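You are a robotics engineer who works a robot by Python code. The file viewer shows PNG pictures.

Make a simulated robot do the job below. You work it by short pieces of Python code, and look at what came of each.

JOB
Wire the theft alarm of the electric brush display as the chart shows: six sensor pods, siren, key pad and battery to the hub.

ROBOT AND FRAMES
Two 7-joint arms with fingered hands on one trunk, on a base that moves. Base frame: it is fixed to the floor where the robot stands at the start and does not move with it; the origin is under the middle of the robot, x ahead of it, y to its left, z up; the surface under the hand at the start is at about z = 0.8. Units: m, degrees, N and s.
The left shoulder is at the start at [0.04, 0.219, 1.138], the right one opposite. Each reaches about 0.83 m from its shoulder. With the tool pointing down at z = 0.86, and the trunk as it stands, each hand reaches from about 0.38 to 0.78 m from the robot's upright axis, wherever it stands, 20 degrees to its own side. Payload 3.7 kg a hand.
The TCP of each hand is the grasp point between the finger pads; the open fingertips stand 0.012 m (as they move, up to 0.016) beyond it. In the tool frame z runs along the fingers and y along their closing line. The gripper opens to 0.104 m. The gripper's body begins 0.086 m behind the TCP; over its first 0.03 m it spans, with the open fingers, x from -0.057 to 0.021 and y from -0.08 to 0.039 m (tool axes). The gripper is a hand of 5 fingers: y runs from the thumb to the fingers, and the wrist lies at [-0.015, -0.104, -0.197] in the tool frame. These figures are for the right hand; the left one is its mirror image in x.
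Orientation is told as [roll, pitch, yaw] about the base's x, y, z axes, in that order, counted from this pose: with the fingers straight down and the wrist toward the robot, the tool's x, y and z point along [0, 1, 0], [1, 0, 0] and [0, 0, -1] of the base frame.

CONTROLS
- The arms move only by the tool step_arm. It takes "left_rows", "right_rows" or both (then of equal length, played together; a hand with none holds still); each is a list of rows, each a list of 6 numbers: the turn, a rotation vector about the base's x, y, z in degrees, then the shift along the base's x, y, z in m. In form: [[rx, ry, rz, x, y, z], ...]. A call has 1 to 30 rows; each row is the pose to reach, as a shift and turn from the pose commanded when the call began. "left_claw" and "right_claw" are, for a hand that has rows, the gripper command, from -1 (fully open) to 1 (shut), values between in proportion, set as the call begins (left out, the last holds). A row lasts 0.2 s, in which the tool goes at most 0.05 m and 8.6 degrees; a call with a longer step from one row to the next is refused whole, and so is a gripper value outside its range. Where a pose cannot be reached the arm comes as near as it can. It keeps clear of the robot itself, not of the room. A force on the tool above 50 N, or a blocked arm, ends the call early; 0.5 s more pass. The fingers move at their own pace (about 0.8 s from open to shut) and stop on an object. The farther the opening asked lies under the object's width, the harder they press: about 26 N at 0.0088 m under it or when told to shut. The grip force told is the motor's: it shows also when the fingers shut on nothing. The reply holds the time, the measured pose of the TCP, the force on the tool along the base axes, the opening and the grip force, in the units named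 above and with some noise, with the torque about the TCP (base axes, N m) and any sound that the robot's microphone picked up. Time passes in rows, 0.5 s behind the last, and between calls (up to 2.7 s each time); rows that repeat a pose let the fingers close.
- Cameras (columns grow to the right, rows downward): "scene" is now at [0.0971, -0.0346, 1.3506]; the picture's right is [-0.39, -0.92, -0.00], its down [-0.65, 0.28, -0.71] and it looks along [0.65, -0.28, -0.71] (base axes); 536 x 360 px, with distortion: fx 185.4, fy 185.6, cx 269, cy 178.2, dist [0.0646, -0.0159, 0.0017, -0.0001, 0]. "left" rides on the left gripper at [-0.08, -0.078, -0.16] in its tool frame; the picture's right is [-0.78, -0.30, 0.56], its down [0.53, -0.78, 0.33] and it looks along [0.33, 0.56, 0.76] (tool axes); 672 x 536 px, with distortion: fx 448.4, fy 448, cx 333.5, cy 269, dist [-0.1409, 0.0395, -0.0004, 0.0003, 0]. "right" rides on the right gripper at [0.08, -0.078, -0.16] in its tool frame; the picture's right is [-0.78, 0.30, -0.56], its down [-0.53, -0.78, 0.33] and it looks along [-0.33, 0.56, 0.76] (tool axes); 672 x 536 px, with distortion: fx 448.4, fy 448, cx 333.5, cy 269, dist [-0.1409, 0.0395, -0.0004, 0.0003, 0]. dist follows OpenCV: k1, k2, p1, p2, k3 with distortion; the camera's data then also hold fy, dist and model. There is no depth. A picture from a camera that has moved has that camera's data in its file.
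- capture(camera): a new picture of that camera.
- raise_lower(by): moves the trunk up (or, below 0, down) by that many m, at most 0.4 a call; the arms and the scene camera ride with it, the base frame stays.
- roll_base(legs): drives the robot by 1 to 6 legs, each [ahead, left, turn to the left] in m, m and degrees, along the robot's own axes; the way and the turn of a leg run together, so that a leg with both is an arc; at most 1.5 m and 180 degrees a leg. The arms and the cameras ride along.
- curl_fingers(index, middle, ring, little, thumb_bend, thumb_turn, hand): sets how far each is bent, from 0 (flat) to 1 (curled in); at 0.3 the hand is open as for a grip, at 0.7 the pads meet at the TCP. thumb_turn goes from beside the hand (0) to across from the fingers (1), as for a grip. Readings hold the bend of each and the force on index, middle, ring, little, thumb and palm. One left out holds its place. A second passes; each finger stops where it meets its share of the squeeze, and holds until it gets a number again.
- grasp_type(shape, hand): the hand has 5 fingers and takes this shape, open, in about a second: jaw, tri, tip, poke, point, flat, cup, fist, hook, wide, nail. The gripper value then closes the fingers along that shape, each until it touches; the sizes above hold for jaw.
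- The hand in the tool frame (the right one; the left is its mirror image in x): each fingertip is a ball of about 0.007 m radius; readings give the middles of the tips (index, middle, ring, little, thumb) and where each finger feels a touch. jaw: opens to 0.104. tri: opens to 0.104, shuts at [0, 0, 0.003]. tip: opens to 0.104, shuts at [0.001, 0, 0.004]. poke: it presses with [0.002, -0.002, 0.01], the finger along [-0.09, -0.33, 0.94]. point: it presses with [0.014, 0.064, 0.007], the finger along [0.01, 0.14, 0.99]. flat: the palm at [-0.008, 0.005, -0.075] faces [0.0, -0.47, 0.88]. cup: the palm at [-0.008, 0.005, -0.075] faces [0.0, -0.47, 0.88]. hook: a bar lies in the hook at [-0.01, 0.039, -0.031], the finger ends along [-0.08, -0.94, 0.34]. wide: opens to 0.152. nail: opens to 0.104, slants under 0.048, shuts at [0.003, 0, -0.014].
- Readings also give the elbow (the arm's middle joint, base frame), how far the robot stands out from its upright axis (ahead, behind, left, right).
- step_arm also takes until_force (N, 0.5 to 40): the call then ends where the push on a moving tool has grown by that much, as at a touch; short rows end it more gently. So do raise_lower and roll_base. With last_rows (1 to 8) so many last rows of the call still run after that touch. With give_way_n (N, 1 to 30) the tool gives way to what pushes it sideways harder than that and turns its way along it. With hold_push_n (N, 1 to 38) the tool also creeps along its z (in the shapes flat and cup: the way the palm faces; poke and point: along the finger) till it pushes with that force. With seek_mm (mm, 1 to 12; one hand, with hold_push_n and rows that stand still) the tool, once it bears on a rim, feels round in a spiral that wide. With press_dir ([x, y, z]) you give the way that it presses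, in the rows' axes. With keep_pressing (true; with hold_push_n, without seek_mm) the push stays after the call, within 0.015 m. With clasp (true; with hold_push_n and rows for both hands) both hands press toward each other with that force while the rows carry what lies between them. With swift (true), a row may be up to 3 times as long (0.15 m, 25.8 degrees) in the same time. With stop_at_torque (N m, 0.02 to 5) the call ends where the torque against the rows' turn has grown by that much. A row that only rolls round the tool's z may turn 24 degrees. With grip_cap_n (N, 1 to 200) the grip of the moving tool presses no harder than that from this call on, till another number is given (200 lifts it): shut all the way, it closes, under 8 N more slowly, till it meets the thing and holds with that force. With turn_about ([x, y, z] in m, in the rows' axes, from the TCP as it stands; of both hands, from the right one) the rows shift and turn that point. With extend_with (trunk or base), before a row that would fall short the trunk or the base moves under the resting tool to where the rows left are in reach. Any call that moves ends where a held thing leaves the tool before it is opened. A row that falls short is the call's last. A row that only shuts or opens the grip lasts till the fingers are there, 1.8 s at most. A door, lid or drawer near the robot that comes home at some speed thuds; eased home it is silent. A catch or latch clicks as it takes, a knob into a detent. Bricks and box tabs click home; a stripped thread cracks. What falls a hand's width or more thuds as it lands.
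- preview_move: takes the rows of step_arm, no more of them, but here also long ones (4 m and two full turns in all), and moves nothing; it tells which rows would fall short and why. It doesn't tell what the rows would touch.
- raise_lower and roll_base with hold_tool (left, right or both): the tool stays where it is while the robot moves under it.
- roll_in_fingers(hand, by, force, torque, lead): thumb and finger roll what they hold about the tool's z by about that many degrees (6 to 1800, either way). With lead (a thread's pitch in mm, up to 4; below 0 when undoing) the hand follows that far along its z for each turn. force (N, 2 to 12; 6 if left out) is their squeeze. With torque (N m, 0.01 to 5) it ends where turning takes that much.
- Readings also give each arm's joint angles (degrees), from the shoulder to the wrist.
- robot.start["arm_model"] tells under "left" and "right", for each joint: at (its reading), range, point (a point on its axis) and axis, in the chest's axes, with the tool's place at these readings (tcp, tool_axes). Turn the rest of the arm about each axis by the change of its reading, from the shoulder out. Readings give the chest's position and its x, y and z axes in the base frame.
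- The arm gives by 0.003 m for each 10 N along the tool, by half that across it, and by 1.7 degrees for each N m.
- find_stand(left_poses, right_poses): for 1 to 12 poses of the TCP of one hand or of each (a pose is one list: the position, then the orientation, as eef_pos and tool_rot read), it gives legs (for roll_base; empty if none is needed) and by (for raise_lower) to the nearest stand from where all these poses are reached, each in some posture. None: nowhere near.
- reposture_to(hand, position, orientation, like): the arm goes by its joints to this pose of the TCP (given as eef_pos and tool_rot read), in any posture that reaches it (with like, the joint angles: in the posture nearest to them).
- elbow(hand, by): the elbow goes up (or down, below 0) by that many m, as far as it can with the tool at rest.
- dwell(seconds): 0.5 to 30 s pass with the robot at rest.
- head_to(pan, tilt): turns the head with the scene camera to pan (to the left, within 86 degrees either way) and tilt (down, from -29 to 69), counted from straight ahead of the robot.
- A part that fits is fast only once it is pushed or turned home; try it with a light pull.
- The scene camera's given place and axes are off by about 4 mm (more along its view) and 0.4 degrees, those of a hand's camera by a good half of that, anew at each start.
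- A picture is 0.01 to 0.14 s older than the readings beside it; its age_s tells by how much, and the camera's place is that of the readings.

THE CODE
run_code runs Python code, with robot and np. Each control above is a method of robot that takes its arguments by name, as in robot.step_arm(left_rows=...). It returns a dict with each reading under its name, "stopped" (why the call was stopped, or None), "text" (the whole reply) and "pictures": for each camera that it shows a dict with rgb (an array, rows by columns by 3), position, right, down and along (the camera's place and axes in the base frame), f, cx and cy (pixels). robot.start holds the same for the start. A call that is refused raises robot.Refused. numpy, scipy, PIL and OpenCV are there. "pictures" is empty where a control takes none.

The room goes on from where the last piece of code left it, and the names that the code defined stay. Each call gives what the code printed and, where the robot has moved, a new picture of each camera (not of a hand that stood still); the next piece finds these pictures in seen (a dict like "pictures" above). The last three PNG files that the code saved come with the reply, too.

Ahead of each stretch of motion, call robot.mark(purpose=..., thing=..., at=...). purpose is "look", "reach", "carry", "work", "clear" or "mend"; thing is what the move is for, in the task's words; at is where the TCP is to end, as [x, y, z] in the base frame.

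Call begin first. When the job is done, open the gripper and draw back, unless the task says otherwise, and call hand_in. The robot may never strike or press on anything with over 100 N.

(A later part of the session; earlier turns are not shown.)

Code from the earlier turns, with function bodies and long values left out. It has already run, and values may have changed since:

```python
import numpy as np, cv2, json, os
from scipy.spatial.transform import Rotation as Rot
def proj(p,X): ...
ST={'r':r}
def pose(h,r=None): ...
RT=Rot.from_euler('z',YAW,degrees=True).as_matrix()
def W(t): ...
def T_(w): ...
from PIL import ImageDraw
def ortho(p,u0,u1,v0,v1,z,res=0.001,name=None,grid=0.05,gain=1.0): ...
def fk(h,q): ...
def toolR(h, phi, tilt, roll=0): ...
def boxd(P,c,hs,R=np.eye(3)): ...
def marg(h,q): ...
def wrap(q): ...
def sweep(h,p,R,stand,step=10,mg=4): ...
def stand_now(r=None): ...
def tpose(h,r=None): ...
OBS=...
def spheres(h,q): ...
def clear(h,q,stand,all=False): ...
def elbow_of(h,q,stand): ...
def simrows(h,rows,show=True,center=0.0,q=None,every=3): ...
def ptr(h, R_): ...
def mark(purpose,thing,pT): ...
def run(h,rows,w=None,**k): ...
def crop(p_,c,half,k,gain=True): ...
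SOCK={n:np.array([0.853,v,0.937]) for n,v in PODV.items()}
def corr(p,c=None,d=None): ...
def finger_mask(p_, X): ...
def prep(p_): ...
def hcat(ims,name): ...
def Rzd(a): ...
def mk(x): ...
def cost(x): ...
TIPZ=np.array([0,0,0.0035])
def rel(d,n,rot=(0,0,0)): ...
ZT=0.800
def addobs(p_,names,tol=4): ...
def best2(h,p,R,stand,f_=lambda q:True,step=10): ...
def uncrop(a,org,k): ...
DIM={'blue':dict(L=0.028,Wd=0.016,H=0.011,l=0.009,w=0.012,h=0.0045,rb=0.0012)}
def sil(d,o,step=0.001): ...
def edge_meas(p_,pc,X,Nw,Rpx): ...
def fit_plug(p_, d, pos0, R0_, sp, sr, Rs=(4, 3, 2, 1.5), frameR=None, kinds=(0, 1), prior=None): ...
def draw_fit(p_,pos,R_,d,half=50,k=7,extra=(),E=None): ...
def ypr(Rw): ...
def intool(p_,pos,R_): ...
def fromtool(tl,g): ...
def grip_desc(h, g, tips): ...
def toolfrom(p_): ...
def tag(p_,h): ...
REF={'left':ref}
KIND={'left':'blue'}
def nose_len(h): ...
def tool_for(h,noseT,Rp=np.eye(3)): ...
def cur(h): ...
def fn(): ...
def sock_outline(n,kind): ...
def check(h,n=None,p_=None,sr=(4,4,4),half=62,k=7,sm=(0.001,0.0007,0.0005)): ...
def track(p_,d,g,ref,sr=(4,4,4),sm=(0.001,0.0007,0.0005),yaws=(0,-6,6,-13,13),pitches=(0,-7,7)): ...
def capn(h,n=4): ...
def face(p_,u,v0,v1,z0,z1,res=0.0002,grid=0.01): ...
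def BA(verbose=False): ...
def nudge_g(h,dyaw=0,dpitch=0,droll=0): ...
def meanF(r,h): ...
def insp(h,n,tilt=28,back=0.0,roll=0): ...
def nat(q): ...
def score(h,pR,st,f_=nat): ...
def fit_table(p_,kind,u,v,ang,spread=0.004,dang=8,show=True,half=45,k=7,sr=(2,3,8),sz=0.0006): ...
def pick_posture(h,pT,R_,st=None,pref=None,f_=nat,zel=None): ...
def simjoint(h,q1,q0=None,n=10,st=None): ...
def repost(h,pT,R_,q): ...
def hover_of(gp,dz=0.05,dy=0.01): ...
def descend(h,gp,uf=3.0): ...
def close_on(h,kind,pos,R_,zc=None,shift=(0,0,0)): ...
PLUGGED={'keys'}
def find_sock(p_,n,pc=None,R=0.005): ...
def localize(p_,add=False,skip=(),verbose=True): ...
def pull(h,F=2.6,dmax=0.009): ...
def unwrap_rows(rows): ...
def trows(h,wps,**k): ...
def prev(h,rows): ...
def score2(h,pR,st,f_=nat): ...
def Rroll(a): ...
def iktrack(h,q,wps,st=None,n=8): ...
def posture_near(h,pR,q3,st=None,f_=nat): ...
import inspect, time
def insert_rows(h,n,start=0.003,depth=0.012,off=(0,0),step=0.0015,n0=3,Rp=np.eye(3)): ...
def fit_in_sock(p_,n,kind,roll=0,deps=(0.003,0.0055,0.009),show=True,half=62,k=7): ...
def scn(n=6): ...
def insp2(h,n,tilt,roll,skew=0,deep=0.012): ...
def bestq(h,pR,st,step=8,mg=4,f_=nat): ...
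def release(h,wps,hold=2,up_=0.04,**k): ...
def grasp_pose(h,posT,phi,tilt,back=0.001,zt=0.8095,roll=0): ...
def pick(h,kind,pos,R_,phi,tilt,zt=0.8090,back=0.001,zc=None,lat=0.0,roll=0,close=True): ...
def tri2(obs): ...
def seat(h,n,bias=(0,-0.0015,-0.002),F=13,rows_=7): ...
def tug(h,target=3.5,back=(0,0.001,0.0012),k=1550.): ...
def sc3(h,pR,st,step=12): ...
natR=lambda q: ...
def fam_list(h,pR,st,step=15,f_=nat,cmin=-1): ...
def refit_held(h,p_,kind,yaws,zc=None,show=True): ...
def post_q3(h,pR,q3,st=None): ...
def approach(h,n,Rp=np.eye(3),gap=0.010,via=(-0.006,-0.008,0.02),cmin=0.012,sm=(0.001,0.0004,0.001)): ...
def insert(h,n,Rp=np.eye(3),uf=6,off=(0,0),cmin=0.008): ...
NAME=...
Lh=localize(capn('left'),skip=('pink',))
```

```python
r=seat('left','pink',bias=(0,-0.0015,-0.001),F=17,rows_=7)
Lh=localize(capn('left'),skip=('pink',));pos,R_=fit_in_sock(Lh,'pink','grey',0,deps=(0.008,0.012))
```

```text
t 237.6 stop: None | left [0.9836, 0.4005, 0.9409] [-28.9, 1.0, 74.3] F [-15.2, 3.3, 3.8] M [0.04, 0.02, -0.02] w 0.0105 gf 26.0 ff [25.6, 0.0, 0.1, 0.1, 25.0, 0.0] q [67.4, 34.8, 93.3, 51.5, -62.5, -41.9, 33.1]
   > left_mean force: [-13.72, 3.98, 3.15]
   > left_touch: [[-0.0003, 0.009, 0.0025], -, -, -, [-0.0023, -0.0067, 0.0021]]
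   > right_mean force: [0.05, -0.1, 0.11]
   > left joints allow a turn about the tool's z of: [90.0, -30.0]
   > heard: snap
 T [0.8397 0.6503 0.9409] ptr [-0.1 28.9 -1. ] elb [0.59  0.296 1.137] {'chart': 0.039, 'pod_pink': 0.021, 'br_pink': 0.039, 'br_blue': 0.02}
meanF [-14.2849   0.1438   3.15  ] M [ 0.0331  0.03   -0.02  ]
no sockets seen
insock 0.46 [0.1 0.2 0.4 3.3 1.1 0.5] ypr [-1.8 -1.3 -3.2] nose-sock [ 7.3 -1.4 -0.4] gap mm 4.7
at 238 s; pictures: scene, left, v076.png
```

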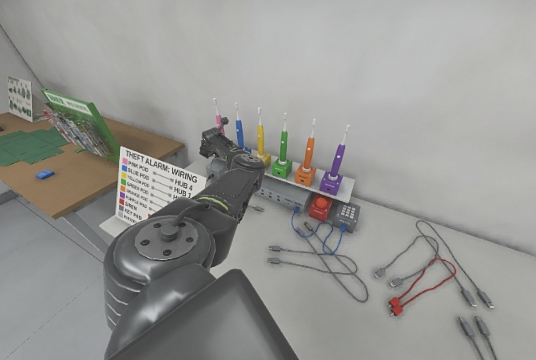

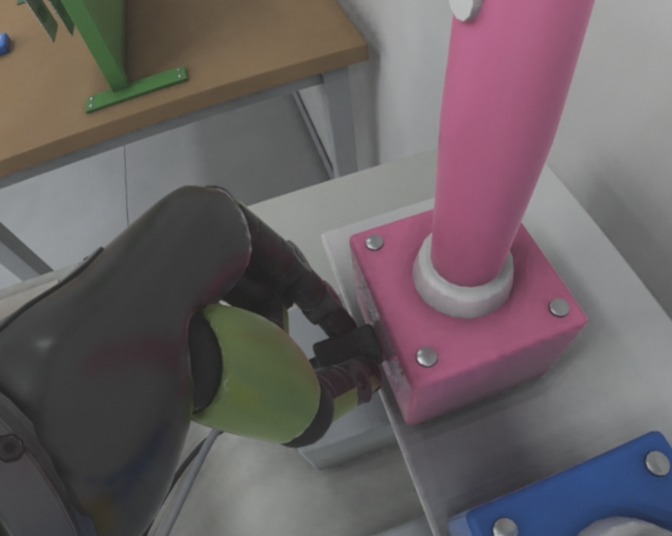

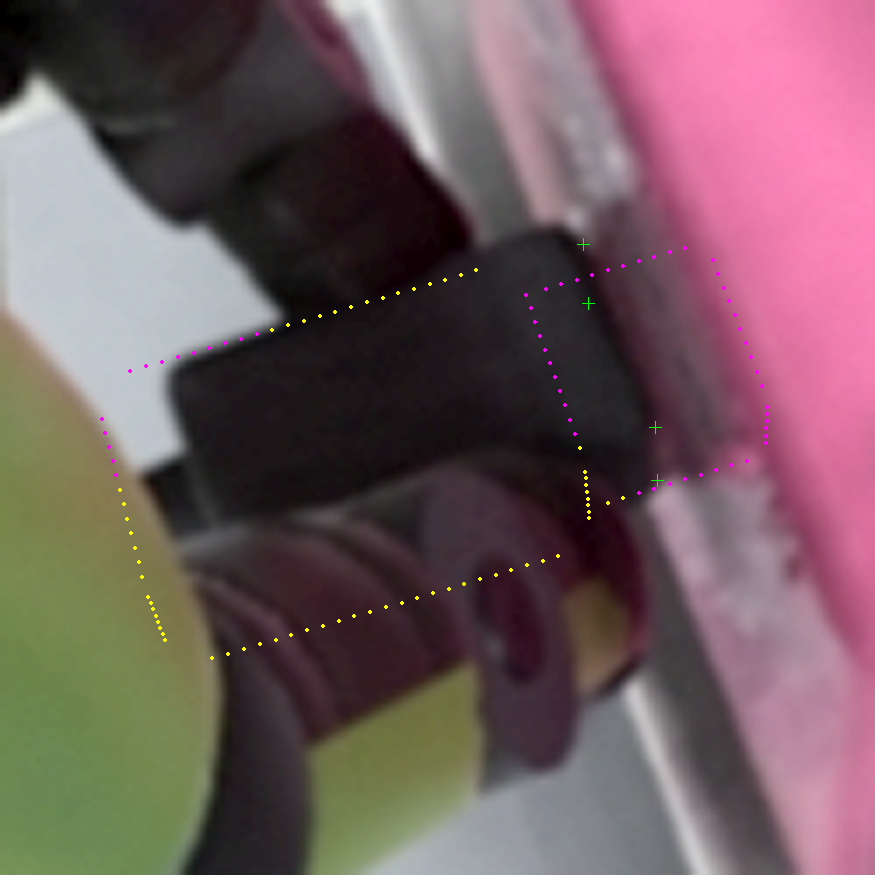

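```python
def coupling(h,n):
    st=stand_now();du,dv=SOCK[n][0]-0.02-st[0],SOCK[n][1]-st[1];sg=1 if h=='left' else -1
    return np.array([0.00038+0.00077*dv*dv,-(0.00077*du*dv+0.0001*sg),-0.00022])
def tug(h,n,target=4.0):
    f0=T_(ST['r'][h+'_force']);f1=meanF(ST['r'],h);f=f0[0]*0.7+f1[0]*0.3;c=coupling(h,n);dF=target-f
    d=np.array([-c[0]*dF,-c[1]*dF*0.8,-c[2]*dF*0.8]);rows=rel(d,5);rows+=[rows[-1]]*2
    u0=tpose(h)[0][0];r=run(h,rows);print('tug',d.round(4),'F',meanF(r,h),T_(r[h+'_force']),'du',round(tpose(h)[0][0]-u0,4));return r
def fit_in_sock(p_,n,kind,roll=0,deps=(0.004,0.008,0.012),show=True,half=62,k=7):
    d=DIM[kind];out=[]
    for dep in deps:
        for ya,pi in((0,0),(-5,0),(5,0)):
            R1=Rot.from_euler('ZYX',[ya,-pi,roll],degrees=True).as_matrix();c=SOCK[n]+R1[:,0]*(dep-d['l']-d['L']/2)
            def pr(pos,R_):
                pT=T_(pos);a=T_(R_[:,0]);x=pT+a*(SOCK[n][0]-pT[0])/a[0];return np.r_[(x-SOCK[n])[1:]/0.001]
            pos,R_,i=fit_plug(p_,d,W(c),RT@R1,(0.004,0.004,0.004),(2,3,6),prior=pr,kinds=(0,));out.append((i['score']-0.004*(pr(pos,R_)**2).sum(),pos,R_,i))
    _,pos,R_,i=max(out,key=lambda a:a[0]);nose=T_(pos+R_[:,0]*(d['L']/2+d['l']))
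    print('insock',round(i['score'],2),'ypr',ypr(R_).round(1),'nose-sock',((nose-SOCK[n])*1000).round(1),'gap mm',round((d['l']-(nose-SOCK[n])[0])*1000,1))
    if show:draw_fit(p_,pos,R_,d,half,k,extra=sock_outline(n,kind)).save(fn())
    return pos,R_
r=tug('left','pink')
Lh=localize(capn('left'),skip=('pink',));pos,R_=fit_in_sock(Lh,'pink','grey',0,k=5)
S=scn();ortho(corr(S),0.50,0.90,-0.15,0.60,0.805,0.0007,fn())
```

```text
t 239.0 stop: None | left [0.9834, 0.4022, 0.9393] [-29.0, 1.3, 73.6] F [-0.3, -2.8, 2.9] M [0.02, -0.01, -0.12] w 0.0104 gf 26.0 ff [23.0, 0.0, 0.0, 0.1, 25.6, 0.0] q [67.5, 34.6, 93.8, 53.4, -59.7, -42.6, 29.4]
   > left_mean force: [-0.75, -1.75, 1.83]
   > left_touch: [[-0.001, 0.0086, 0.004], -, -, -, [-0.003, -0.0069, 0.0028]]
   > right_mean force: [0.19, -0.14, 0.41]
   > left joints allow a turn about the tool's z of: [90.0, -30.0]
 T [0.839  0.6518 0.9393] ptr [-0.8 29.  -1.3] elb [0.587 0.296 1.133] {'chart': 0.04, 'pod_pink': 0.022, 'br_pink': 0.039, 'br_blue': 0.022}
tug [-0.0131  0.0065  0.0034] F [-0.2518 -1.8872  1.83  ] [ 0.464  -2.7775  2.9   ] du -0.0006
no sockets seen
insock 0.71 ypr [ 3.  -3.1 -0.1] nose-sock [11.7  0.7  0. ] gap mm 0.3
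at 239 s; pictures: scene, right, v077.png, v078.png
```

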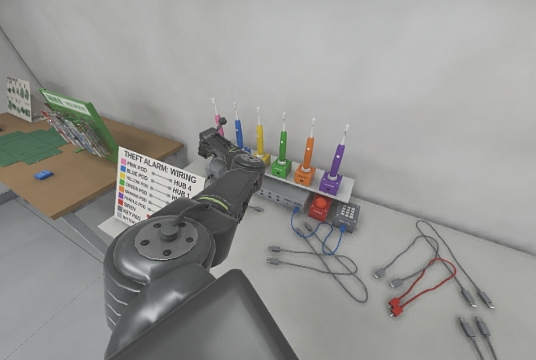

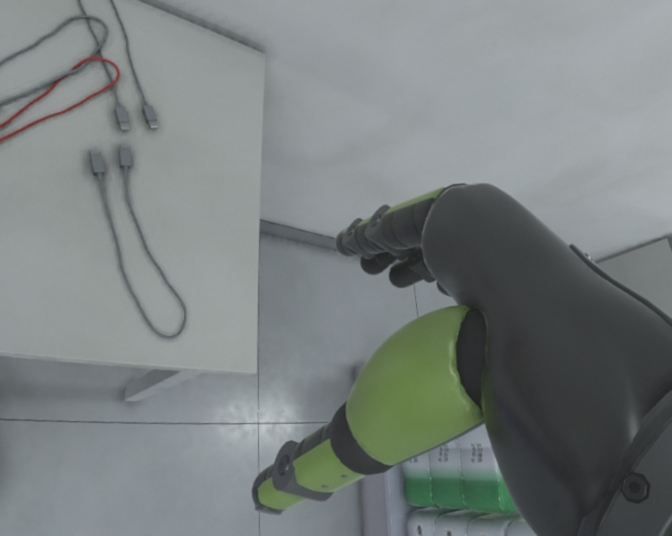

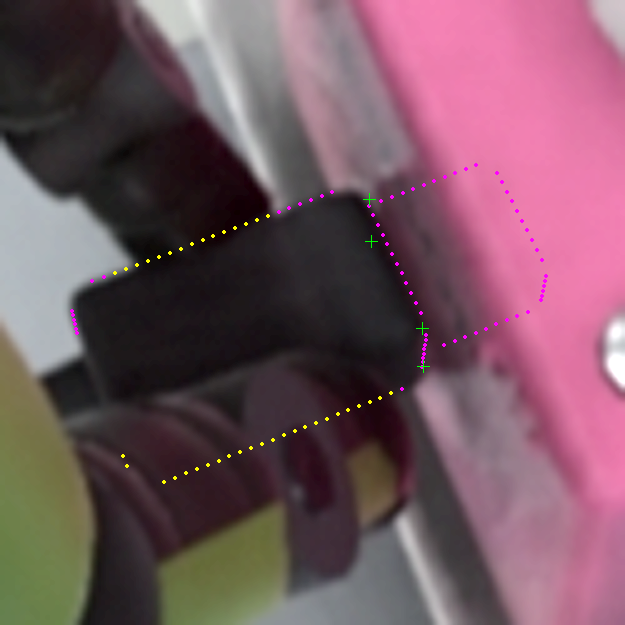

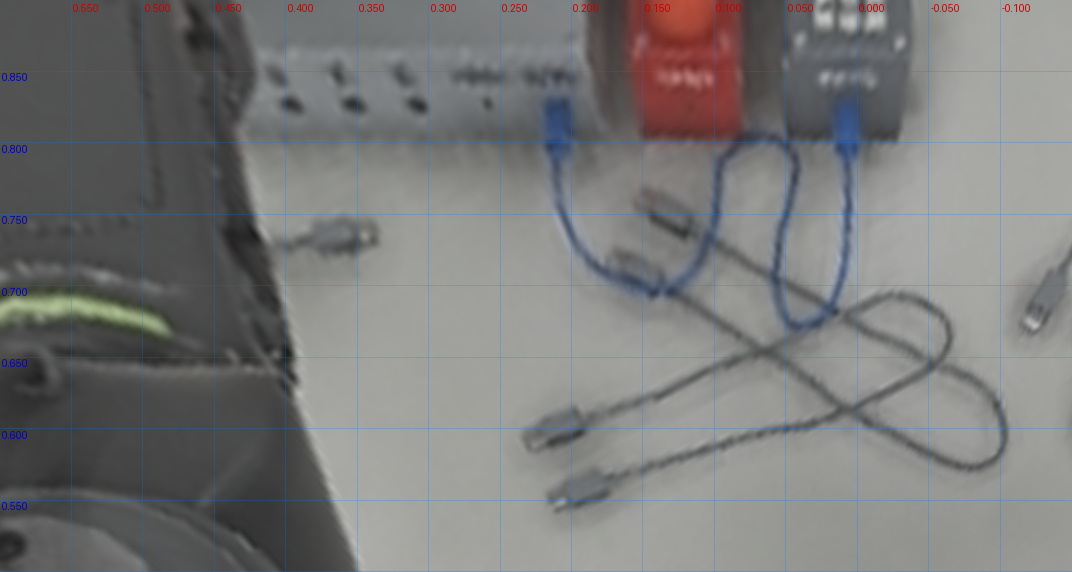

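```python
rows=rel((-0.003,0,0.0005),2);rows+=[rows[-1]]*2
r=run('left',rows);print(meanF(r,'left'),r['robot x, y, heading'],stand_now())
Lh=localize(capn('left'),skip=('pink',));pos,R_=fit_in_sock(Lh,'pink','grey',0,show=False)
st=stand_now()
for phi,TL in((-85,28),(-85,24),(-75,28)):
    gp=grasp_pose('left',(0.734,0.362),phi,TL);hv=hover_of(gp);print(phi,TL,sc3('left',gp,st),sc3('left',hv,st)[0])
fam_list('left',hv,st,12,lambda q:q[5]<10,0.0)
```

```text
t 239.9 stop: None | left [0.9825, 0.4024, 0.9407] [-29.0, 1.4, 73.6] F [5.0, -3.1, 2.5] M [0.04, -0.01, -0.12] w 0.0105 gf 26.3 ff [22.8, 0.0, 0.1, 0.1, 24.8, 0.0] q [67.6, 34.3, 93.9, 54.2, -59.0, -42.8, 28.5]
   > left_mean force: [5.03, -2.94, 1.99]
   > left_touch: [[-0.0005, 0.0081, 0.0028], -, -, -, [-0.005, -0.0073, 0.0033]]
   > right_mean force: [0.11, -0.34, 0.24]
   > left joints allow a turn about the tool's z of: [90.0, -30.0]
 T [0.8381 0.6518 0.9407] ptr [-0.8 29.  -1.4] elb [0.592 0.293 1.133] {'chart': 0.042, 'pod_pink': 0.021, 'br_pink': 0.039, 'br_blue': 0.022}
[ 5.6353 -1.479   1.99  ] [0.1736, -0.0239, -39.5] (np.float64(0.176266499253831), np.float64(0.02315450800166554), -23.9, np.float64(1.2301999999999997))
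no sockets seen
insock 0.72 ypr [ 2.6 -0.8 -0.1] nose-sock [12.6  1.1 -0. ] gap mm -0.6
-85 28 (5, array([ 21.3594,  10.606 ,  73.9743,  84.9088,  26.2419, -90.3219, -34.0315])) -31
-85 24 (9, array([ 21.5104,   9.0716,  72.6805,  87.6517,  23.0976, -89.17  , -34.6936])) -26
-75 28 (4, array([ 17.9732,   6.6673,  71.7721,  91.0942,  25.8421, -83.7741, -23.841 ])) -35
at 240 s; pictures: scene
```

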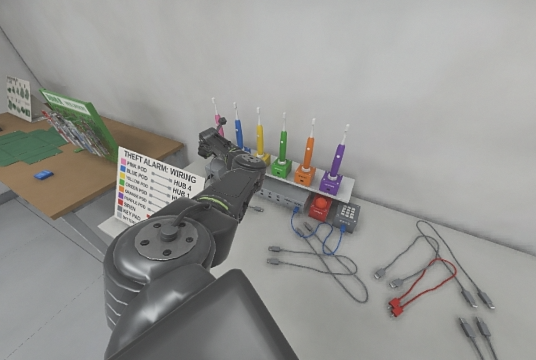

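```python
PLUGGED.add('pink')
anyp=lambda q:q[5]<10
def bestlist(h,pR,st,n=3,step=8,mg=4):
    o=[]
    for q in sweep(h,*pR,st,step,mg=mg):
        if not anyp(q):continue
        c=clear(h,q,st,True);o.append((min(c.get('chart',0.05),marg(h,q)/400),q))
    o.sort(key=lambda a:-a[0]);return [(round(a,3),q.round().astype(int).tolist(),elbow_of(h,q,st).round(2).tolist()) for a,q in o[:n]]
for phi in(-95,-85,-75):
  for TL in (20,24,28):
    gp=grasp_pose('left',(0.734,0.362),phi,TL);hv=(gp[0]+[0.012,0,0.04],gp[1]);print(phi,TL,bestlist('left',gp,st,2),'| hv',bestlist('left',hv,st,1))
```

```text
-95 20 [(0.026, [66, 14, 115, 85, -29, -90, -89], [0.59, 0.18, 1.1]), (0.026, [61, 12, 110, 85, -24, -92, -84], [0.58, 0.18, 1.07])] | hv [(0.018, [77, 17, 118, 87, -41, -87, -93], [0.61, 0.19, 1.16])]
-95 24 [(0.025, [60, 14, 111, 81, -23, -95, -82], [0.58, 0.19, 1.07]), (0.025, [55, 13, 106, 81, -17, -96, -76], [0.56, 0.19, 1.05])] | hv [(0.019, [67, 15, 109, 84, -30, -96, -82], [0.59, 0.19, 1.1])]
-95 28 [(0.024, [59, 17, 112, 78, -23, -97, -79], [0.58, 0.21, 1.07]), (0.024, [54, 15, 107, 78, -17, -98, -75], [0.56, 0.2, 1.05])] | hv [(0.017, [61, 16, 105, 81, -22, -101, -74], [0.58, 0.2, 1.08])]
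-85 20 [(0.022, [59, 8, 109, 90, -18, -88, -76], [0.57, 0.16, 1.07]), (0.022, [54, 6, 103, 90, -13, -90, -70], [0.55, 0.16, 1.04])] | hv [(0.013, [77, 13, 117, 93, -35, -84, -87], [0.61, 0.17, 1.15])]
-85 24 [(0.019, [58, 10, 110, 88, -18, -91, -74], [0.57, 0.17, 1.06]), (0.018, [68, 14, 120, 88, -29, -87, -85], [0.59, 0.18, 1.11])] | hv [(0.01, [70, 13, 113, 91, -30, -90, -80], [0.6, 0.17, 1.12])]
-85 28 [(0.018, [67, 17, 120, 85, -28, -89, -83], [0.59, 0.2, 1.11]), (0.018, [62, 14, 116, 85, -23, -92, -78], [0.58, 0.19, 1.08])] | hv [(0.009, [69, 15, 114, 88, -29, -93, -78], [0.6, 0.19, 1.12])]
-75 20 [(0.018, [47, 1, 97, 95, -5, -85, -55], [0.52, 0.14, 1.01]), (0.018, [41, 0, 91, 95, -1, -86, -49], [0.5, 0.14, 0.99])] | hv [(0.008, [104, 30, 141, 98, -48, -56, -110], [0.61, 0.26, 1.28])]
-75 24 [(0.014, [81, 19, 132, 93, -35, -74, -93], [0.61, 0.2, 1.17]), (0.014, [77, 16, 128, 93, -31, -77, -88], [0.61, 0.18, 1.15])] | hv [(0.005, [89, 20, 130, 96, -41, -73, -93], [0.62, 0.2, 1.21])]
-75 28 [(0.014, [56, 7, 109, 91, -11, -89, -64], [0.56, 0.16, 1.05]), (0.013, [66, 12, 119, 91, -21, -86, -76], [0.59, 0.17, 1.1])] | hv [(0.004, [73, 12, 118, 94, -28, -87, -76], [0.6, 0.17, 1.13])]
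at 240 s; pictures: none, as the robot has not moved
```

```python
phi=-92;TL=25
gp=grasp_pose('left',(0.734,0.362),phi,TL);hv=(gp[0]+[0.022,-0.004,0.045],gp[1])
wps=[(np.array([0.80,0.58,0.99]),toolR('left',-8,29)),(np.array([0.775,0.42,0.94]),toolR('left',-50,26)),(hv[0]+[0.003,0.0,0.03],toolR('left',phi+8,TL)),hv]
rows=release('left',wps,vmax=0.042,wmax=8,blend=0.03)
qh,w=simrows('left',rows,every=2);print(prev('left',rows))
q1,w=iktrack('left',qh,[gp]);print(q1.round(),w)
for wp in [(gp[0]+[0.008,0,0.04],gp[1]),(np.array([0.74,0.365,0.87]),toolR('left',-45,25)),insp2('left','h4',25,0,deep=-0.012),insp2('left','h4',25,0,deep=0.014)]:
    q1,w=iktrack('left',q1,[wp]);print(q1.round(),w,elbow_of('left',q1,st).round(2))
```

```text
sim [  53.   11.   95.   85.  -11. -100.  -63.] (0.004, 'chart') 18
0 [0.838 0.652 0.941] [ 68.  34.  94.  54. -59. -43.  29.] 0.0 elb [0.59 0.29 1.13] {'chart': 0.042, 'pod_pink': 0.023, 'br_pink': 0.04, 'br_blue': 0.023}
2 [0.835 0.652 0.95 ] [ 69.  34.  93.  56. -59. -44.  27.] 0.0 elb [0.59 0.29 1.14] {'chart': 0.046, 'pod_pink': 0.026, 'br_pink': 0.043, 'br_blue': 0.025}
4 [0.811 0.611 0.986] [ 73.  24.  91.  76. -52. -52.  11.] 0.0 elb [0.61 0.24 1.15] {}
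6 [0.794 0.543 0.978] [ 72.  15.  92.  91. -39. -61.  -9.] 0.0 elb [0.6  0.19 1.14] {}
8 [0.785 0.487 0.961] [ 68.  11.  93.  98. -30. -71. -23.] 0.0 elb [0.59 0.16 1.12] {'chart': 0.032}
10 [0.776 0.431 0.943] [ 65.   7.  93. 102. -24. -81. -35.] 0.0 elb [0.58 0.15 1.1 ] {'chart': 0.017}
12 [0.769 0.398 0.921] [ 62.   7.  94. 100. -19. -89. -45.] 0.0 elb [0.58 0.15 1.08] {'chart': 0.005}
14 [0.762 0.372 0.898] [ 58.   8.  94.  95. -15. -97. -54.] 0.0 elb [0.57 0.16 1.06] {'chart': 0.006}
16 [0.756 0.36  0.865] [  53.   10.   94.   87.  -11. -100.  -62.] 0.0 elb [0.56 0.18 1.05] {'chart': 0.018}
17 [0.756 0.36  0.858] [  53.   11.   95.   85.  -11. -100.  -63.] 0.0 elb [0.56 0.18 1.04] {'chart': 0.022}
every row is in reach
[ 48.  11.  99.  82.  -7. -97. -67.] (0.022, 'chart')
[  51.   11.   96.   86.  -10. -102.  -65.] (0.013, 'chart') [0.55 0.19 1.04]
[ 63.  -8. 104. 110. -16. -71. -40.] (-0.004, 'chart') [0.55 0.07 1.08]
[ 83.  -8. 126.  97. -43. -14.  -3.] (0.04, 'row') [0.57 0.06 1.18]
[ 87.  -3. 131.  91. -48.  -7.  -4.] (0.014, 'row') [0.59 0.08 1.2 ]
at 240 s; pictures: scene
```

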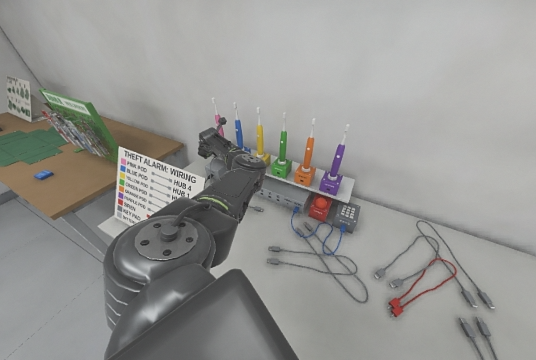

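```python
wps=[(np.array([0.80,0.58,0.985]),toolR('left',-2,29)),(np.array([0.79,0.42,0.96]),toolR('left',-20,26)),(np.array([0.775,0.325,0.90]),toolR('left',-65,25)),(np.array([0.765,0.34,0.872]),toolR('left',phi+4,TL)),hv]
rows=release('left',wps,vmax=0.042,wmax=8,blend=0.025)
qh,w=simrows('left',rows,every=2)
if w[0]>0.018:
    mark('reach','other plug of the pink pod lead',hv[0])
    run('left',rows,w=0.031)
    Lh=capn('left')
    ortho(corr(Lh),0.68,0.80,0.28,0.46,0.806,0.00025,fn(),grid=0.01)
    pos,R_=fit_table(Lh,'grey',0.734,0.362,-85,sr=(1,1.5,8))
```

```text
sim [  49.   11.   91.   85.   -6. -101.  -59.] (0.021, 'chart') 20
0 [0.838 0.652 0.941] [ 68.  34.  94.  54. -59. -43.  29.] 0.0 elb [0.59 0.29 1.13] {'chart': 0.042, 'pod_pink': 0.023, 'br_pink': 0.04, 'br_blue': 0.023}
2 [0.835 0.652 0.95 ] [ 69.  34.  93.  56. -59. -44.  27.] 0.0 elb [0.59 0.29 1.14] {'chart': 0.046, 'pod_pink': 0.027, 'br_pink': 0.043, 'br_blue': 0.026}
4 [0.81  0.608 0.983] [ 73.  23.  91.  77. -55. -50.  16.] 0.0 elb [0.61 0.23 1.15] {'br_blue': 0.047}
6 [0.796 0.53  0.977] [ 72.  10.  91.  93. -48. -54.   6.] 0.0 elb [0.6  0.16 1.14] {}
8 [0.791 0.45  0.964] [ 71.  -2.  91. 103. -43. -58.  -2.] 0.0 elb [0.58 0.1  1.12] {}
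10 [0.786 0.397 0.945] [ 66.  -6.  90. 107. -33. -65. -15.] 0.0 elb [0.56 0.08 1.1 ] {}
12 [0.781 0.364 0.925] [ 62.  -6.  91. 108. -23. -75. -28.] 0.0 elb [0.55 0.08 1.08] {'chart': 0.049}
14 [0.776 0.332 0.904] [ 58.  -5.  90. 105. -16. -84. -38.] 0.0 elb [0.54 0.09 1.06] {'chart': 0.041}
16 [0.769 0.333 0.885] [ 54.   1.  90.  98. -11. -93. -49.] 0.0 elb [0.55 0.13 1.04] {'chart': 0.025}
18 [0.759 0.353 0.863] [  50.    9.   90.   87.   -7. -100.  -58.] 0.0 elb [0.55 0.18 1.03] {'chart': 0.022}
19 [0.756 0.36  0.858] [  49.   11.   91.   85.   -6. -101.  -59.] 0.0 elb [0.54 0.19 1.03] {'chart': 0.021}
 t 246.4 stop: None | left [0.8217, 0.1448, 0.8593] [-25.0, 0.0, -17.3] F [0.0, -0.8, -0.4] M [0.05, 0.01, 0.01] w 0.0324 gf 0.1 ff [0.1, 0.0, 0.0, 0.0, 0.0, 0.0] q [47.2, 11.0, 89.5, 85.1, -3.7, -101.1, -57.3]
   > left joints allow a turn about the tool's z of: [80.0, -160.0]
 T [0.7525 0.3604 0.8593] ptr [-91.7  25.    0. ] elb [0.539 0.193 1.025] {'chart': 0.017}
plug [0.7338 0.3578 0.8058] [-80.2  -0.2   0.2] 0.39 [0.1 0.1 0.6 1.  1.1 0.5]
at 246 s; pictures: scene, left, v079.png, v080.png
```

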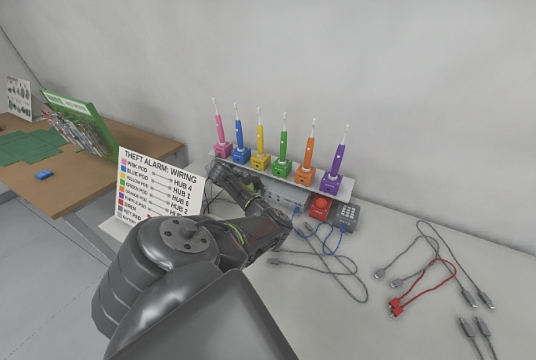

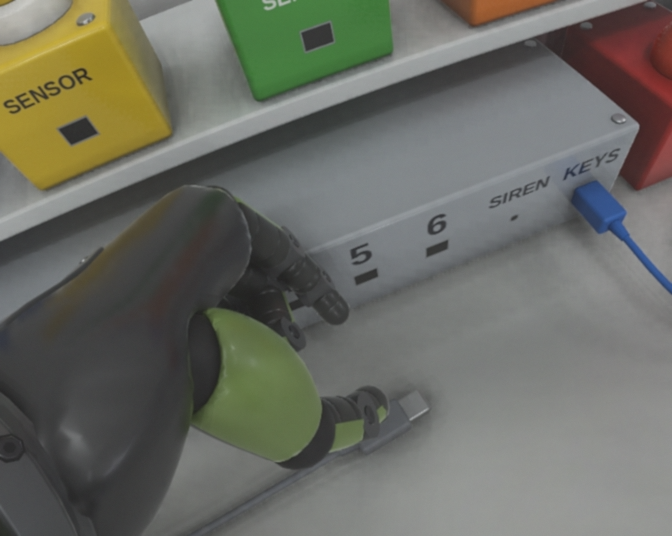

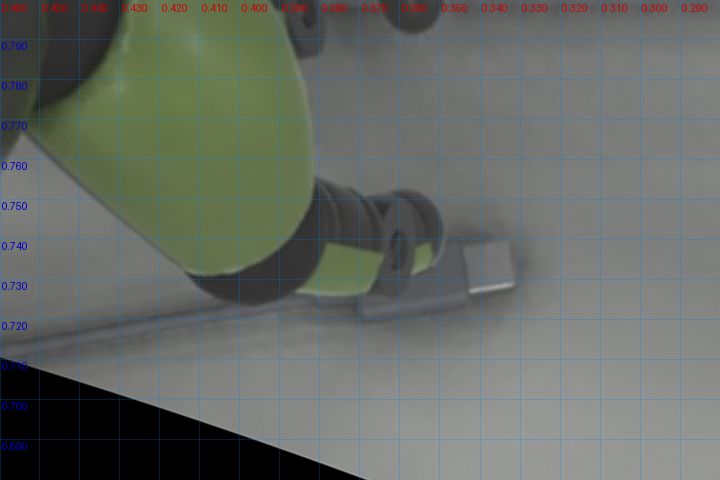

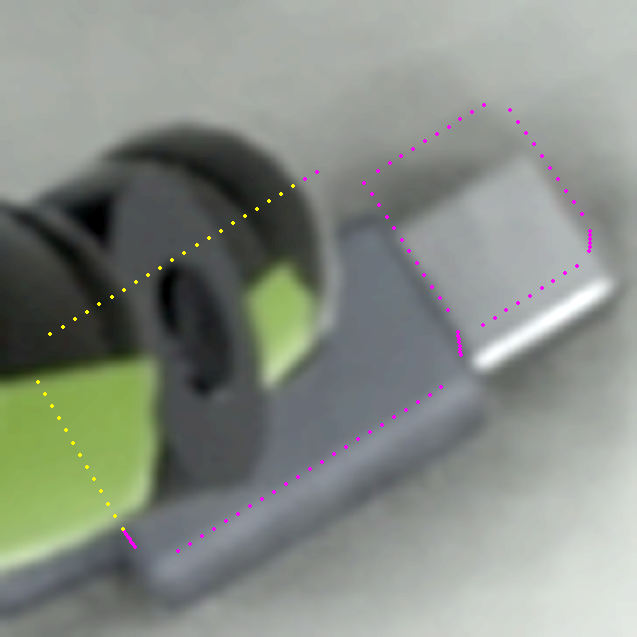

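```python
def gradscore(p_,pc,d,pos,R_,P=None):
    P,Nn,Kn=P or sil(d,R_.T@(pc['position']-pos));X=P@R_.T+pos;ok=~finger_mask(p_,X);X=X[ok];Nw=Nn[ok]@R_.T
    a=proj(pc,np.r_[X,X+0.0005*Nw]);n=len(X);nn=a[n:]-a[:n];a=a[:n];nn/=np.linalg.norm(nn,axis=1)[:,None]
    if '_g2' not in p_:
        g=cv2.GaussianBlur(p_['rgb'].astype('f4'),(0,0),1.0);p_['_g2']=(cv2.Sobel(g,cv2.CV_32F,1,0,ksize=1)/2,cv2.Sobel(g,cv2.CV_32F,0,1,ksize=1)/2)
    gx,gy=p_['_g2'];ax,ay=a[:,0].astype('f4')[None],a[:,1].astype('f4')[None]
    g=cv2.remap(gx,ax,ay,cv2.INTER_LINEAR)[0]*nn[:,:1]+cv2.remap(gy,ax,ay,cv2.INTER_LINEAR)[0]*nn[:,1:]
    return float(np.minimum(np.sqrt((g*g).mean(1)),7).sum()/(n+8))
def fit_table(p_,kind,u,v,ang,spread=0.007,dang=10,show=True,half=45,k=7,sr=(1,1.5,4),sz=0.0006,zc=None):
    d=DIM[kind];pc=corr(p_);zc=zc or ZT+d['H']/2;c=[];g=np.arange(-spread,spread+1e-6,0.001)
    for da in np.arange(-dang,dang+.1,2.5):
        R1=RT@Rzd(ang+da);P=sil(d,R1.T@(pc['position']-W((u,v,zc))),step=0.0015)
        for du in g:
            for dv in g:c.append((gradscore(p_,pc,d,W((u+du,v+dv,zc)),R1,P),du,dv,da))
    c.sort(reverse=True);out=[]
    for s_,du,dv,da in c[:6]:
        pos,R_,i=fit_plug(p_,d,W((u+du,v+dv,zc)),RT@Rzd(ang+da),(0.002,0.002,sz),sr,Rs=(2,1.5));out.append((gradscore(p_,pc,d,pos,R_),pos,R_,i))
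    s_,pos,R_,i=max(out,key=lambda a:a[0]);print('plug',T_(pos),ypr(R_).round(1),round(s_,2),round(i['score'],2))
    if show:draw_fit(p_,pos,R_,d,half,k).save(fn())
    return pos,R_
t0=time.time();pos,R_=fit_table(Lh,'grey',0.734,0.362,-85,k=5);print(time.time()-t0)
```

```text
plug [0.7316 0.3576 0.8057] [-81.7  -1.2  -0.1] 3.55 0.54
6.641596078872681
at 246 s; pictures: v081.png
```

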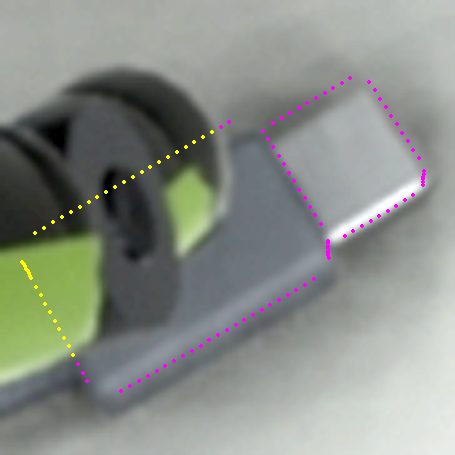

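```python
def close_on(h,kind,pos,R_,zc=None,shift=(0,0,0),n=5):
    r=run(h,rel(shift,1)*n,w=0.0);p_=capn(h);ph=ptr(h,RT.T@p_['tool'][1])[0];y0=ypr(R_)[0];y0=ph+wrap(y0-ph)
    refit_held(h,p_,kind,np.arange(min(y0,ph)-3,max(y0,ph)+4,3.0),zc=zc)
def pick(h,kind,pos,R_,phi,tilt,zt=0.8085,back=0.002,zc=None,roll=0,close=True,cmin=0.012,via=True):
    pT=T_(pos);gp=grasp_pose(h,pT,phi,tilt,back=back,zt=zt,roll=roll)
    rows=trows(h,([(gp[0]+[0,0,0.018]-gp[1][:,2]*0.002,gp[1])] if via else [])+[gp],vmax=0.009,blend=0.008);q,w=simrows(h,rows,show=False);print('sim',q.round(),w)
    if w[0]<cmin:print('NOT RUN');return pos,R_
    r=run(h,rows,until_force=2.5);y=ypr(R_);p_=capn(h)
    pos,R_=fit_table(p_,kind,pT[0],pT[1],y[0],spread=0.003,dang=2.5,show=False,zc=zc,sr=(1,1.5,4) if zc is None else (6,5,4))
    pp,RR=p_['tool'];tp=(pp+p_['tips'][[0,4]]@RR.T-pos)@R_;print('tips in plug',(tp*1000).round(1).tolist())
    m=tp.mean(0);zr=(T_(pose(h)[0]+pose(h)[1]@TIPZ)[2]-T_(pos)[2]+m[2])/2
    if abs(m[0])>0.007 or abs(m[1])>0.0045 or zr>0.0055 or not close:
        print('NOT CLOSING',zr);draw_fit(p_,pos,R_,DIM[kind],70,7).save(fn());return pos,R_
    sh=RT.T@R_@np.array([-(m[0]+back),-m[1],0]);sh[2]=-max(0,zr-0.0035)
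    close_on(h,kind,pos,R_,zc=zc,shift=sh if np.linalg.norm(sh)>0.001 else (0,0,0));return pos,R_
pos=W((0.7303,0.3576,0.806))
pos,R_=pick('left','grey',pos,R_,-88,25)
```

```text
sim [ 43.   8.  95.  86.  -1. -96. -60.] (0.01, 'chart')
NOT RUN
at 246 s; pictures: none, as the robot has not moved
```

```python
st=stand_now();q0=np.array(ST['r']['left_joint angles'],float)
def nearest(h,q,st,ob='chart'):
    P,rad=spheres(h,q);P=P@Rzd(st[2]).T+np.array([st[0],st[1],st[3]]);d=boxd(P,*OBS[ob])-rad;i=d.argmin();return i,P[i].round(3),round(rad[i],3),round(d[i],3)
for phi,TL in((-88,25),(-92,23),(-95,22),(-95,25)):
    gp=grasp_pose('left',(0.7303,0.3576),phi,TL,back=0.001);q,w=iktrack('left',q0,[(gp[0]+[0.002,0,0.018],gp[1]),gp]);print(phi,TL,w,nearest('left',q,st))
print(OBS['chart'],nearest('left',q0,st))
S=scn();pc=corr(S);I,m=crop(S,np.array([222,185]),45,10);D=ImageDraw.Draw(I)
P,rad=spheres('left',q0);P=P@Rzd(st[2]).T+np.array([st[0],st[1],st[3]])
for X,r_ in list(zip(P,rad))[10:20]:
    a=proj(pc,W(X))[0];rp=r_/((W(X)-pc['position'])@pc['along'])*185*10;x,y=m(a);D.ellipse([x-rp,y-rp,x+rp,y+rp],outline=(255,255,0))
c,hs,Rc=OBS['chart']
for sz in np.linspace(-1,1,9):
    x,y=m(proj(pc,W(c+Rc@np.array([0,-hs[1],sz*hs[2]])))[0]);D.ellipse([x-3,y-3,x+3,y+3],fill=(255,0,0))
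I.save(fn())
```

```text
-88 25 (0.011, 'chart') (np.int64(14), array([0.611, 0.423, 0.987]), np.float64(0.056), np.float64(0.017))
-92 23 (0.014, 'chart') (np.int64(14), array([0.617, 0.424, 0.99 ]), np.float64(0.056), np.float64(0.02))
-95 22 (0.017, 'chart') (np.int64(14), array([0.621, 0.427, 0.991]), np.float64(0.056), np.float64(0.023))
-95 25 (0.016, 'chart') (np.int64(13), array([0.609, 0.406, 0.989]), np.float64(0.056), np.float64(0.021))
(array([0.497, 0.65 , 0.94 ]), array([0.004, 0.208, 0.15 ]), array([[ 0.8619,  0.    ,  0.507 ],
       [ 0.    ,  1.    ,  0.    ],
       [-0.507 ,  0.    ,  0.8619]])) (np.int64(13), array([0.626, 0.403, 1.029]), np.float64(0.056), np.float64(0.017))
at 246 s; pictures: v082.png
```

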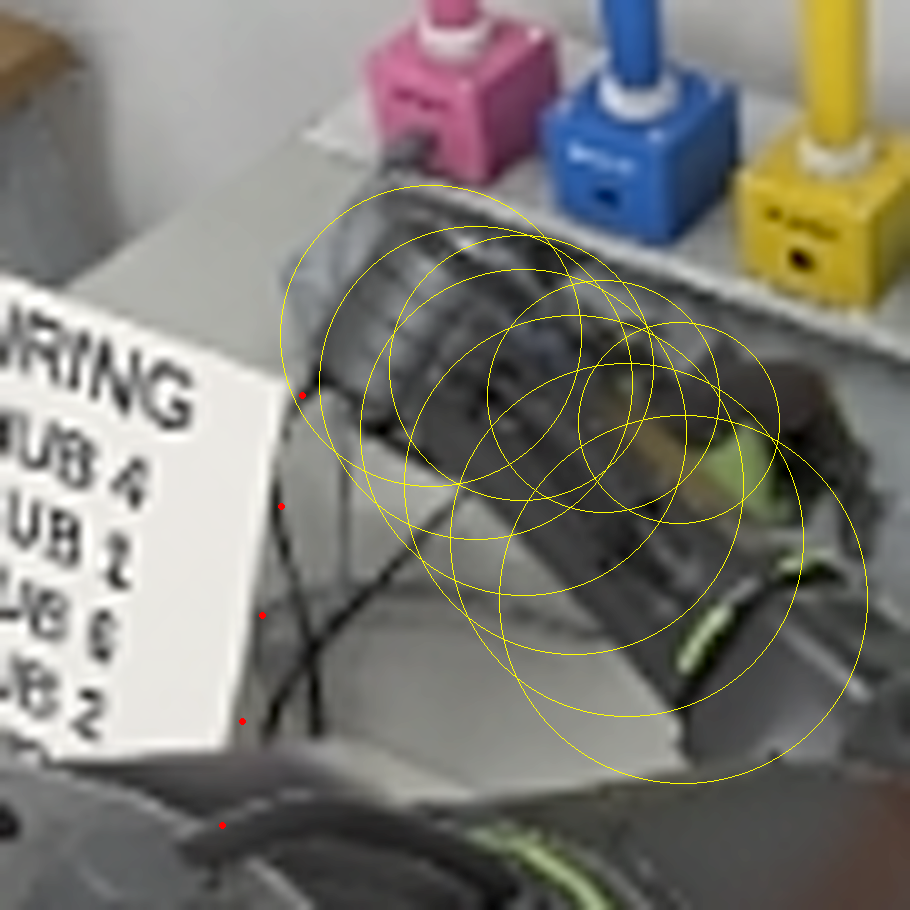

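```python
def spheres(h,q):
    pp,RR,pts,_=fk(h,q);sg=1 if h=='right' else -1;P=[];rad=[]
    def seg(a,b,r0,r1,n=6):
        for t in np.linspace(0,1,n):P.append(a+(b-a)*t);rad.append(r0+(r1-r0)*t)
    seg(pts[1],pts[3],0.065,0.06);seg(pts[3],pts[5],0.052,0.045,10)
    tl=lambda x,y,z:pp+RR@np.array([sg*x,y,z])
    seg(pts[5],tl(-0.017,-0.02,-0.10),0.052,0.042,4);seg(pts[5],tl(0.085,-0.085,-0.172),0.015,0.024,5)
    seg(tl(0,-0.05,-0.095),tl(0,-0.028,-0.04),0.02,0.012,3)
    return np.array(P),np.array(rad)
pos,R_=pick('left','grey',pos,R_,-88,25)
```

```text
sim [ 43.   8.  95.  86.  -1. -96. -60.] (0.02, 'chart')
 t 249.5 stop: stopped in row 8 (left hand): the force on the tool changed by as much as was asked; the commanded pose now lies on the row's line, as far along as the tool got | left [0.8007, 0.1521, 0.8118] [-24.7, 0.2, -13.9] F [1.0, -0.2, -0.6] M [0.02, 0.0, -0.03] w 0.0323 gf 0.0 ff [0.0, 0.1, 0.0, 0.1, 0.1, 0.1] q [43.7, 8.1, 94.8, 85.6, -1.2, -96.2, -59.9]
   > left joints allow a turn about the tool's z of: [80.0, -170.0]
   > stopped in row 8 (left hand): the force on the tool changed by as much as was asked; the commanded pose now lies on the row's line, as far along as the tool got
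 T [0.7303 0.3618 0.8118] ptr [-88.3  24.7  -0.2] elb [0.52  0.182 1.004] {'chart': 0.027, 'table': 0.038}
plug [0.7329 0.3568 0.8056] [-84.7   0.3   0.5] 2.98 0.4
tips in plug [[-1.1, 19.7, 3.1], [-4.7, -27.7, 3.9]]
 t 250.9 stop: None | left [0.8044, 0.1498, 0.8121] [-24.7, 0.2, -13.9] F [0.5, 0.2, -0.5] M [0.01, -0.07, 0.01] w 0.0135 gf 25.5 ff [23.0, 0.0, 0.1, 0.1, 23.1, 0.0] q [43.9, 8.2, 94.5, 85.1, -1.4, -95.8, -59.6]
   > left_mean force: [0.05, 0.01, -0.02]
   > left_touch: [[-0.0018, 0.009, 0.0031], -, -, -, [-0.0004, -0.0065, 0.0015]]
   > right_mean force: [0.19, -0.04, 0.09]
   > left joints allow a turn about the tool's z of: [80.0, -160.0]
 T [0.7345 0.3606 0.8121] ptr [-88.3  24.7  -0.2] elb [0.522 0.183 1.004] {'chart': 0.03, 'table': 0.038, 'row': 0.049}
[(np.float64(0.23), np.float64(-88.6)), (np.float64(0.11), np.float64(-89.5)), (np.float64(0.36), np.float64(-84.8)), (np.float64(0.12), np.float64(-88.0)), (np.float64(0.36), np.float64(-84.4)), (np.float64(0.18), np.float64(-84.2)), (np.float64(0.36), np.float64(-84.2)), (np.float64(0.17), np.float64(-83.8))]
held [0.7346 0.358  0.8062] [-84.2   0.4   0. ] 0.37 ref [1.1 0.  5. ] {'ypr': array([4.1, 3.6, 0. ]), 'index': array([ 3.1, 11.6,  4.4]), 'thumb': array([ -0.9, -11.6,   5.6]), 'nose': array([24.3,  2.5, -5.7])}
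at 251 s; pictures: scene, left, v083.png
```

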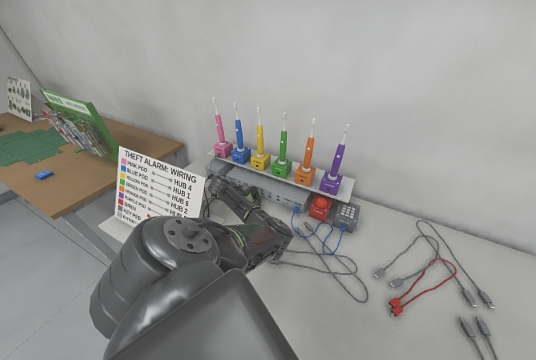

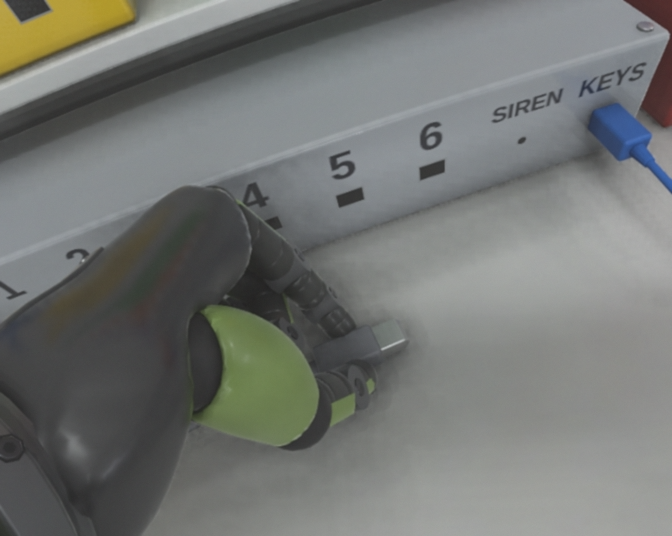

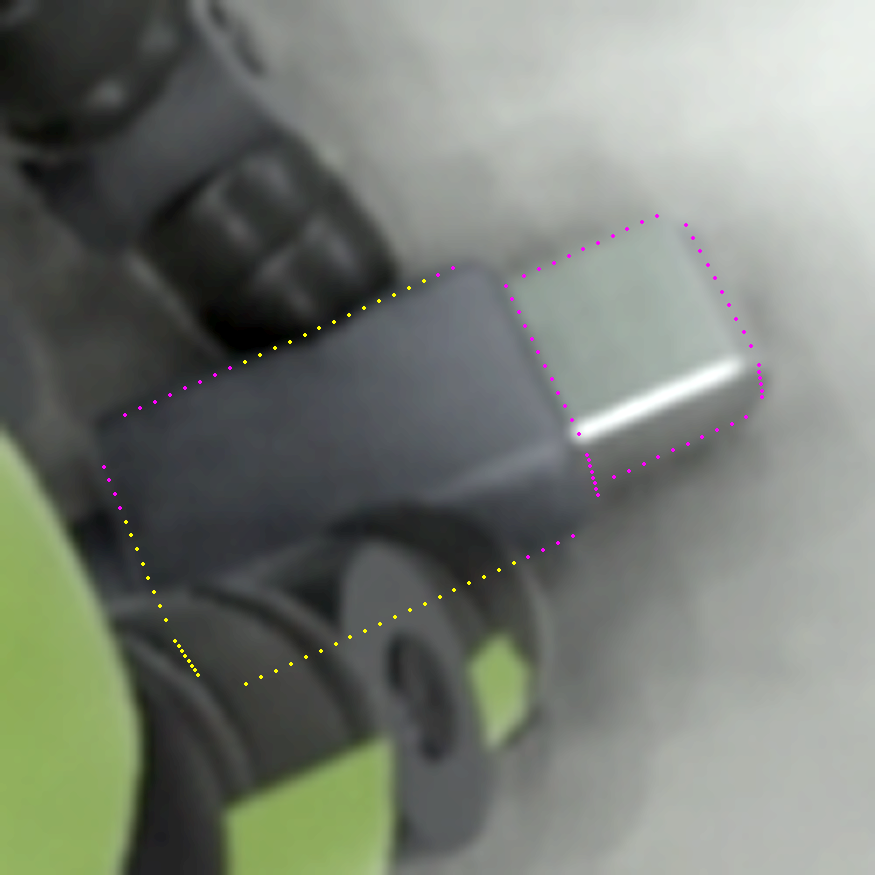

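```python
REF['left']=np.array([0.001,0,0.004]);st=stand_now();p0,R0_=tpose('left')
pre=tool_for('left',SOCK['h4']-[0.012,0,0]);print(pre[0],ptr('left',pre[1]))
rows=trows('left',[(p0+[0.005,-0.003,0.03],R0_),(np.array([0.755,0.335,0.855]),toolR('left',-50,25)),(pre[0]+[-0.008,-0.01,0.02],pre[1]),pre],vmax=0.03,wmax=7.5,blend=0.02)
qa,w=simrows('left',rows,every=2);print(w,prev('left',rows),len(rows))
fam_list('left',pre,st,15,anyp)
```

```text
[0.7627 0.3765 0.836 ] [-4.0802 24.3747 -0.2622]
0 [0.736 0.36  0.819] [ 44.   8.  94.  86.  -2. -96. -59.] 0.0 elb [0.52 0.18 1.01] {'chart': 0.029, 'table': 0.044}
2 [0.744 0.354 0.844] [ 48.   3.  94.  94.  -5. -93. -53.] 0.0 elb [0.53 0.15 1.02] {'chart': 0.015}
4 [0.75  0.345 0.849] [ 52.  -4.  96. 101.  -8. -83. -45.] 0.0 elb [0.53 0.11 1.03] {'chart': 0.025}
6 [0.755 0.338 0.853] [ 56. -11.  97. 106. -13. -71. -35.] 0.0 elb [0.52 0.07 1.05] {}
8 [0.756 0.346 0.854] [ 60. -15. 100. 108. -19. -58. -25.] 0.0 elb [0.52 0.05 1.07] {}
10 [0.756 0.356 0.854] [ 66. -17. 104. 107. -28. -44. -13.] 0.0 elb [0.53 0.03 1.1 ] {}
12 [0.756 0.366 0.854] [ 75. -16. 113. 104. -43. -29.   2.] 0.0 elb [0.54 0.03 1.14] {}
14 [0.763 0.378 0.835] [ 75. -12. 116.  98. -47. -24.   6.] 0.0 elb [0.56 0.04 1.14] {'row': 0.043}
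(0.015, 'chart') every row is in reach 15
     [  8  10  31  99 -28 -81  84] [0.38 0.24 0.93] -
     [ 15   1  41  99 -35 -75  73] [0.39 0.19 0.93] -
     [  3  20  22  99 -20 -86  94] [0.38 0.3  0.94] -
     [ 23  -7  52  99 -41 -68  64] [0.41 0.14 0.94] -
     [ -1  30  14  99 -11 -89 106] [0.38 0.35 0.96] -
     [ 32 -12  64  99 -46 -60  54] [0.44 0.09 0.97] -
     [ -3  41   5  99  -2 -90 117] [0.39 0.4  0.99] 0.043
     [ 43 -16  76  99 -50 -51  44] [0.47 0.06 1.01] -
     [ -3  52  -6  99   8 -90 129] [0.41 0.43 1.03] 0.024
     [ 54 -17  90  99 -52 -42  34] [0.5  0.04 1.05] -
     [  2  62 -20  99  17 -87 141] [0.43 0.45 1.08] 0.014
     [ 65 -16 104  99 -52 -32  22] [0.53 0.03 1.1 ] -
     [ 17  72 -44  99  25 -83 152] [0.46 0.46 1.13] 0.01
     [ 76 -12 117  99 -47 -23   6] [0.56 0.04 1.15] -
     [ 54  76 -90  99  33 -77 162] [0.49 0.46 1.17] 0.019
     [ 85  -7 128  99 -29 -16 -22] [0.58 0.06 1.19] -
     [ 93   1 139  99   7 -13 -69] [0.6  0.1  1.23] -
at 251 s; pictures: scene
```

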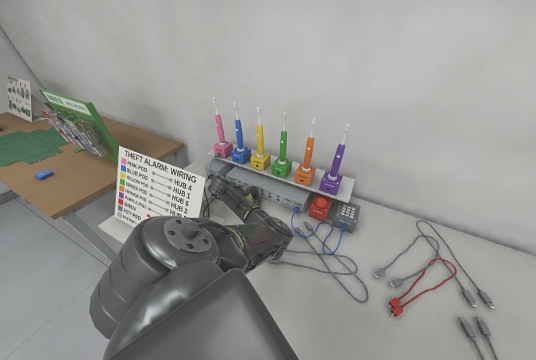

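```python
L1=(np.array([0.748,0.325,0.86]),toolR('left',-82,25))
rows=trows('left',[(p0+[0.006,-0.006,0.025],R0_),L1],vmax=0.03,wmax=7.5,blend=0.015)
qa,w=simrows('left',rows,show=False);print(qa.round(),w,len(rows))
B_=(pre[0]+[-0.025,-0.012,0.035],pre[1])
for q3 in (22,35):
    qb=post_q3('left',B_,q3);print(qb.round());simjoint('left',qb,qa,n=6)
```

```text
[ 50.   1.  91.  97.  -6. -95. -53.] (0.021, 'chart') 5
[  1.  19.  23. 109. -20. -94.  92.]
  0.0 [0.749 0.327 0.859] [-82.  25.   0.] [0.53 0.13 1.03] (0.022, 'chart')
  0.2 [0.74  0.366 0.873] [-67.  22.  -8.] [0.51 0.16 1.  ] (0.01, 'chart')
  0.3 [0.738 0.392 0.887] [-51.  18. -12.] [0.49 0.19 0.97] (0.023, 'chart')
  0.5 [0.741 0.403 0.897] [-35.  15. -11.] [0.46 0.22 0.96] (0.046, 'chart')
  0.7 [0.746 0.4   0.899] [-23.  15.  -7.] [0.43 0.24 0.94] (0.07, 'chart')
  0.8 [0.746 0.387 0.891] [-12.  18.  -3.] [0.4  0.27 0.93] (0.075, 'table')
  1.0 [0.738 0.364 0.871] [-4. 24. -0.] [0.37 0.3  0.93] (0.073, 'table')
[ 10.   3.  36. 109. -32. -85.  74.]
  0.0 [0.749 0.327 0.859] [-82.  25.   0.] [0.53 0.13 1.03] (0.022, 'chart')
  0.2 [0.736 0.35  0.858] [-68.  22.  -9.] [0.51 0.14 1.  ] (0.019, 'chart')
  0.3 [0.73  0.368 0.861] [-53.  17. -14.] [0.49 0.15 0.98] (0.029, 'chart')
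  0.5 [0.729 0.379 0.864] [-37.  14. -13.] [0.46 0.17 0.96] (0.048, 'chart')
  0.7 [0.732 0.383 0.867] [-24.  13.  -9.] [0.44 0.18 0.94] (0.073, 'chart')
  0.8 [0.735 0.378 0.87 ] [-13.  17.  -4.] [0.41 0.19 0.93] (0.072, 'table')
  1.0 [0.738 0.364 0.871] [-4. 24. -0.] [0.38 0.2  0.92] (0.062, 'table')
at 251 s; pictures: none, as the robot has not moved
```

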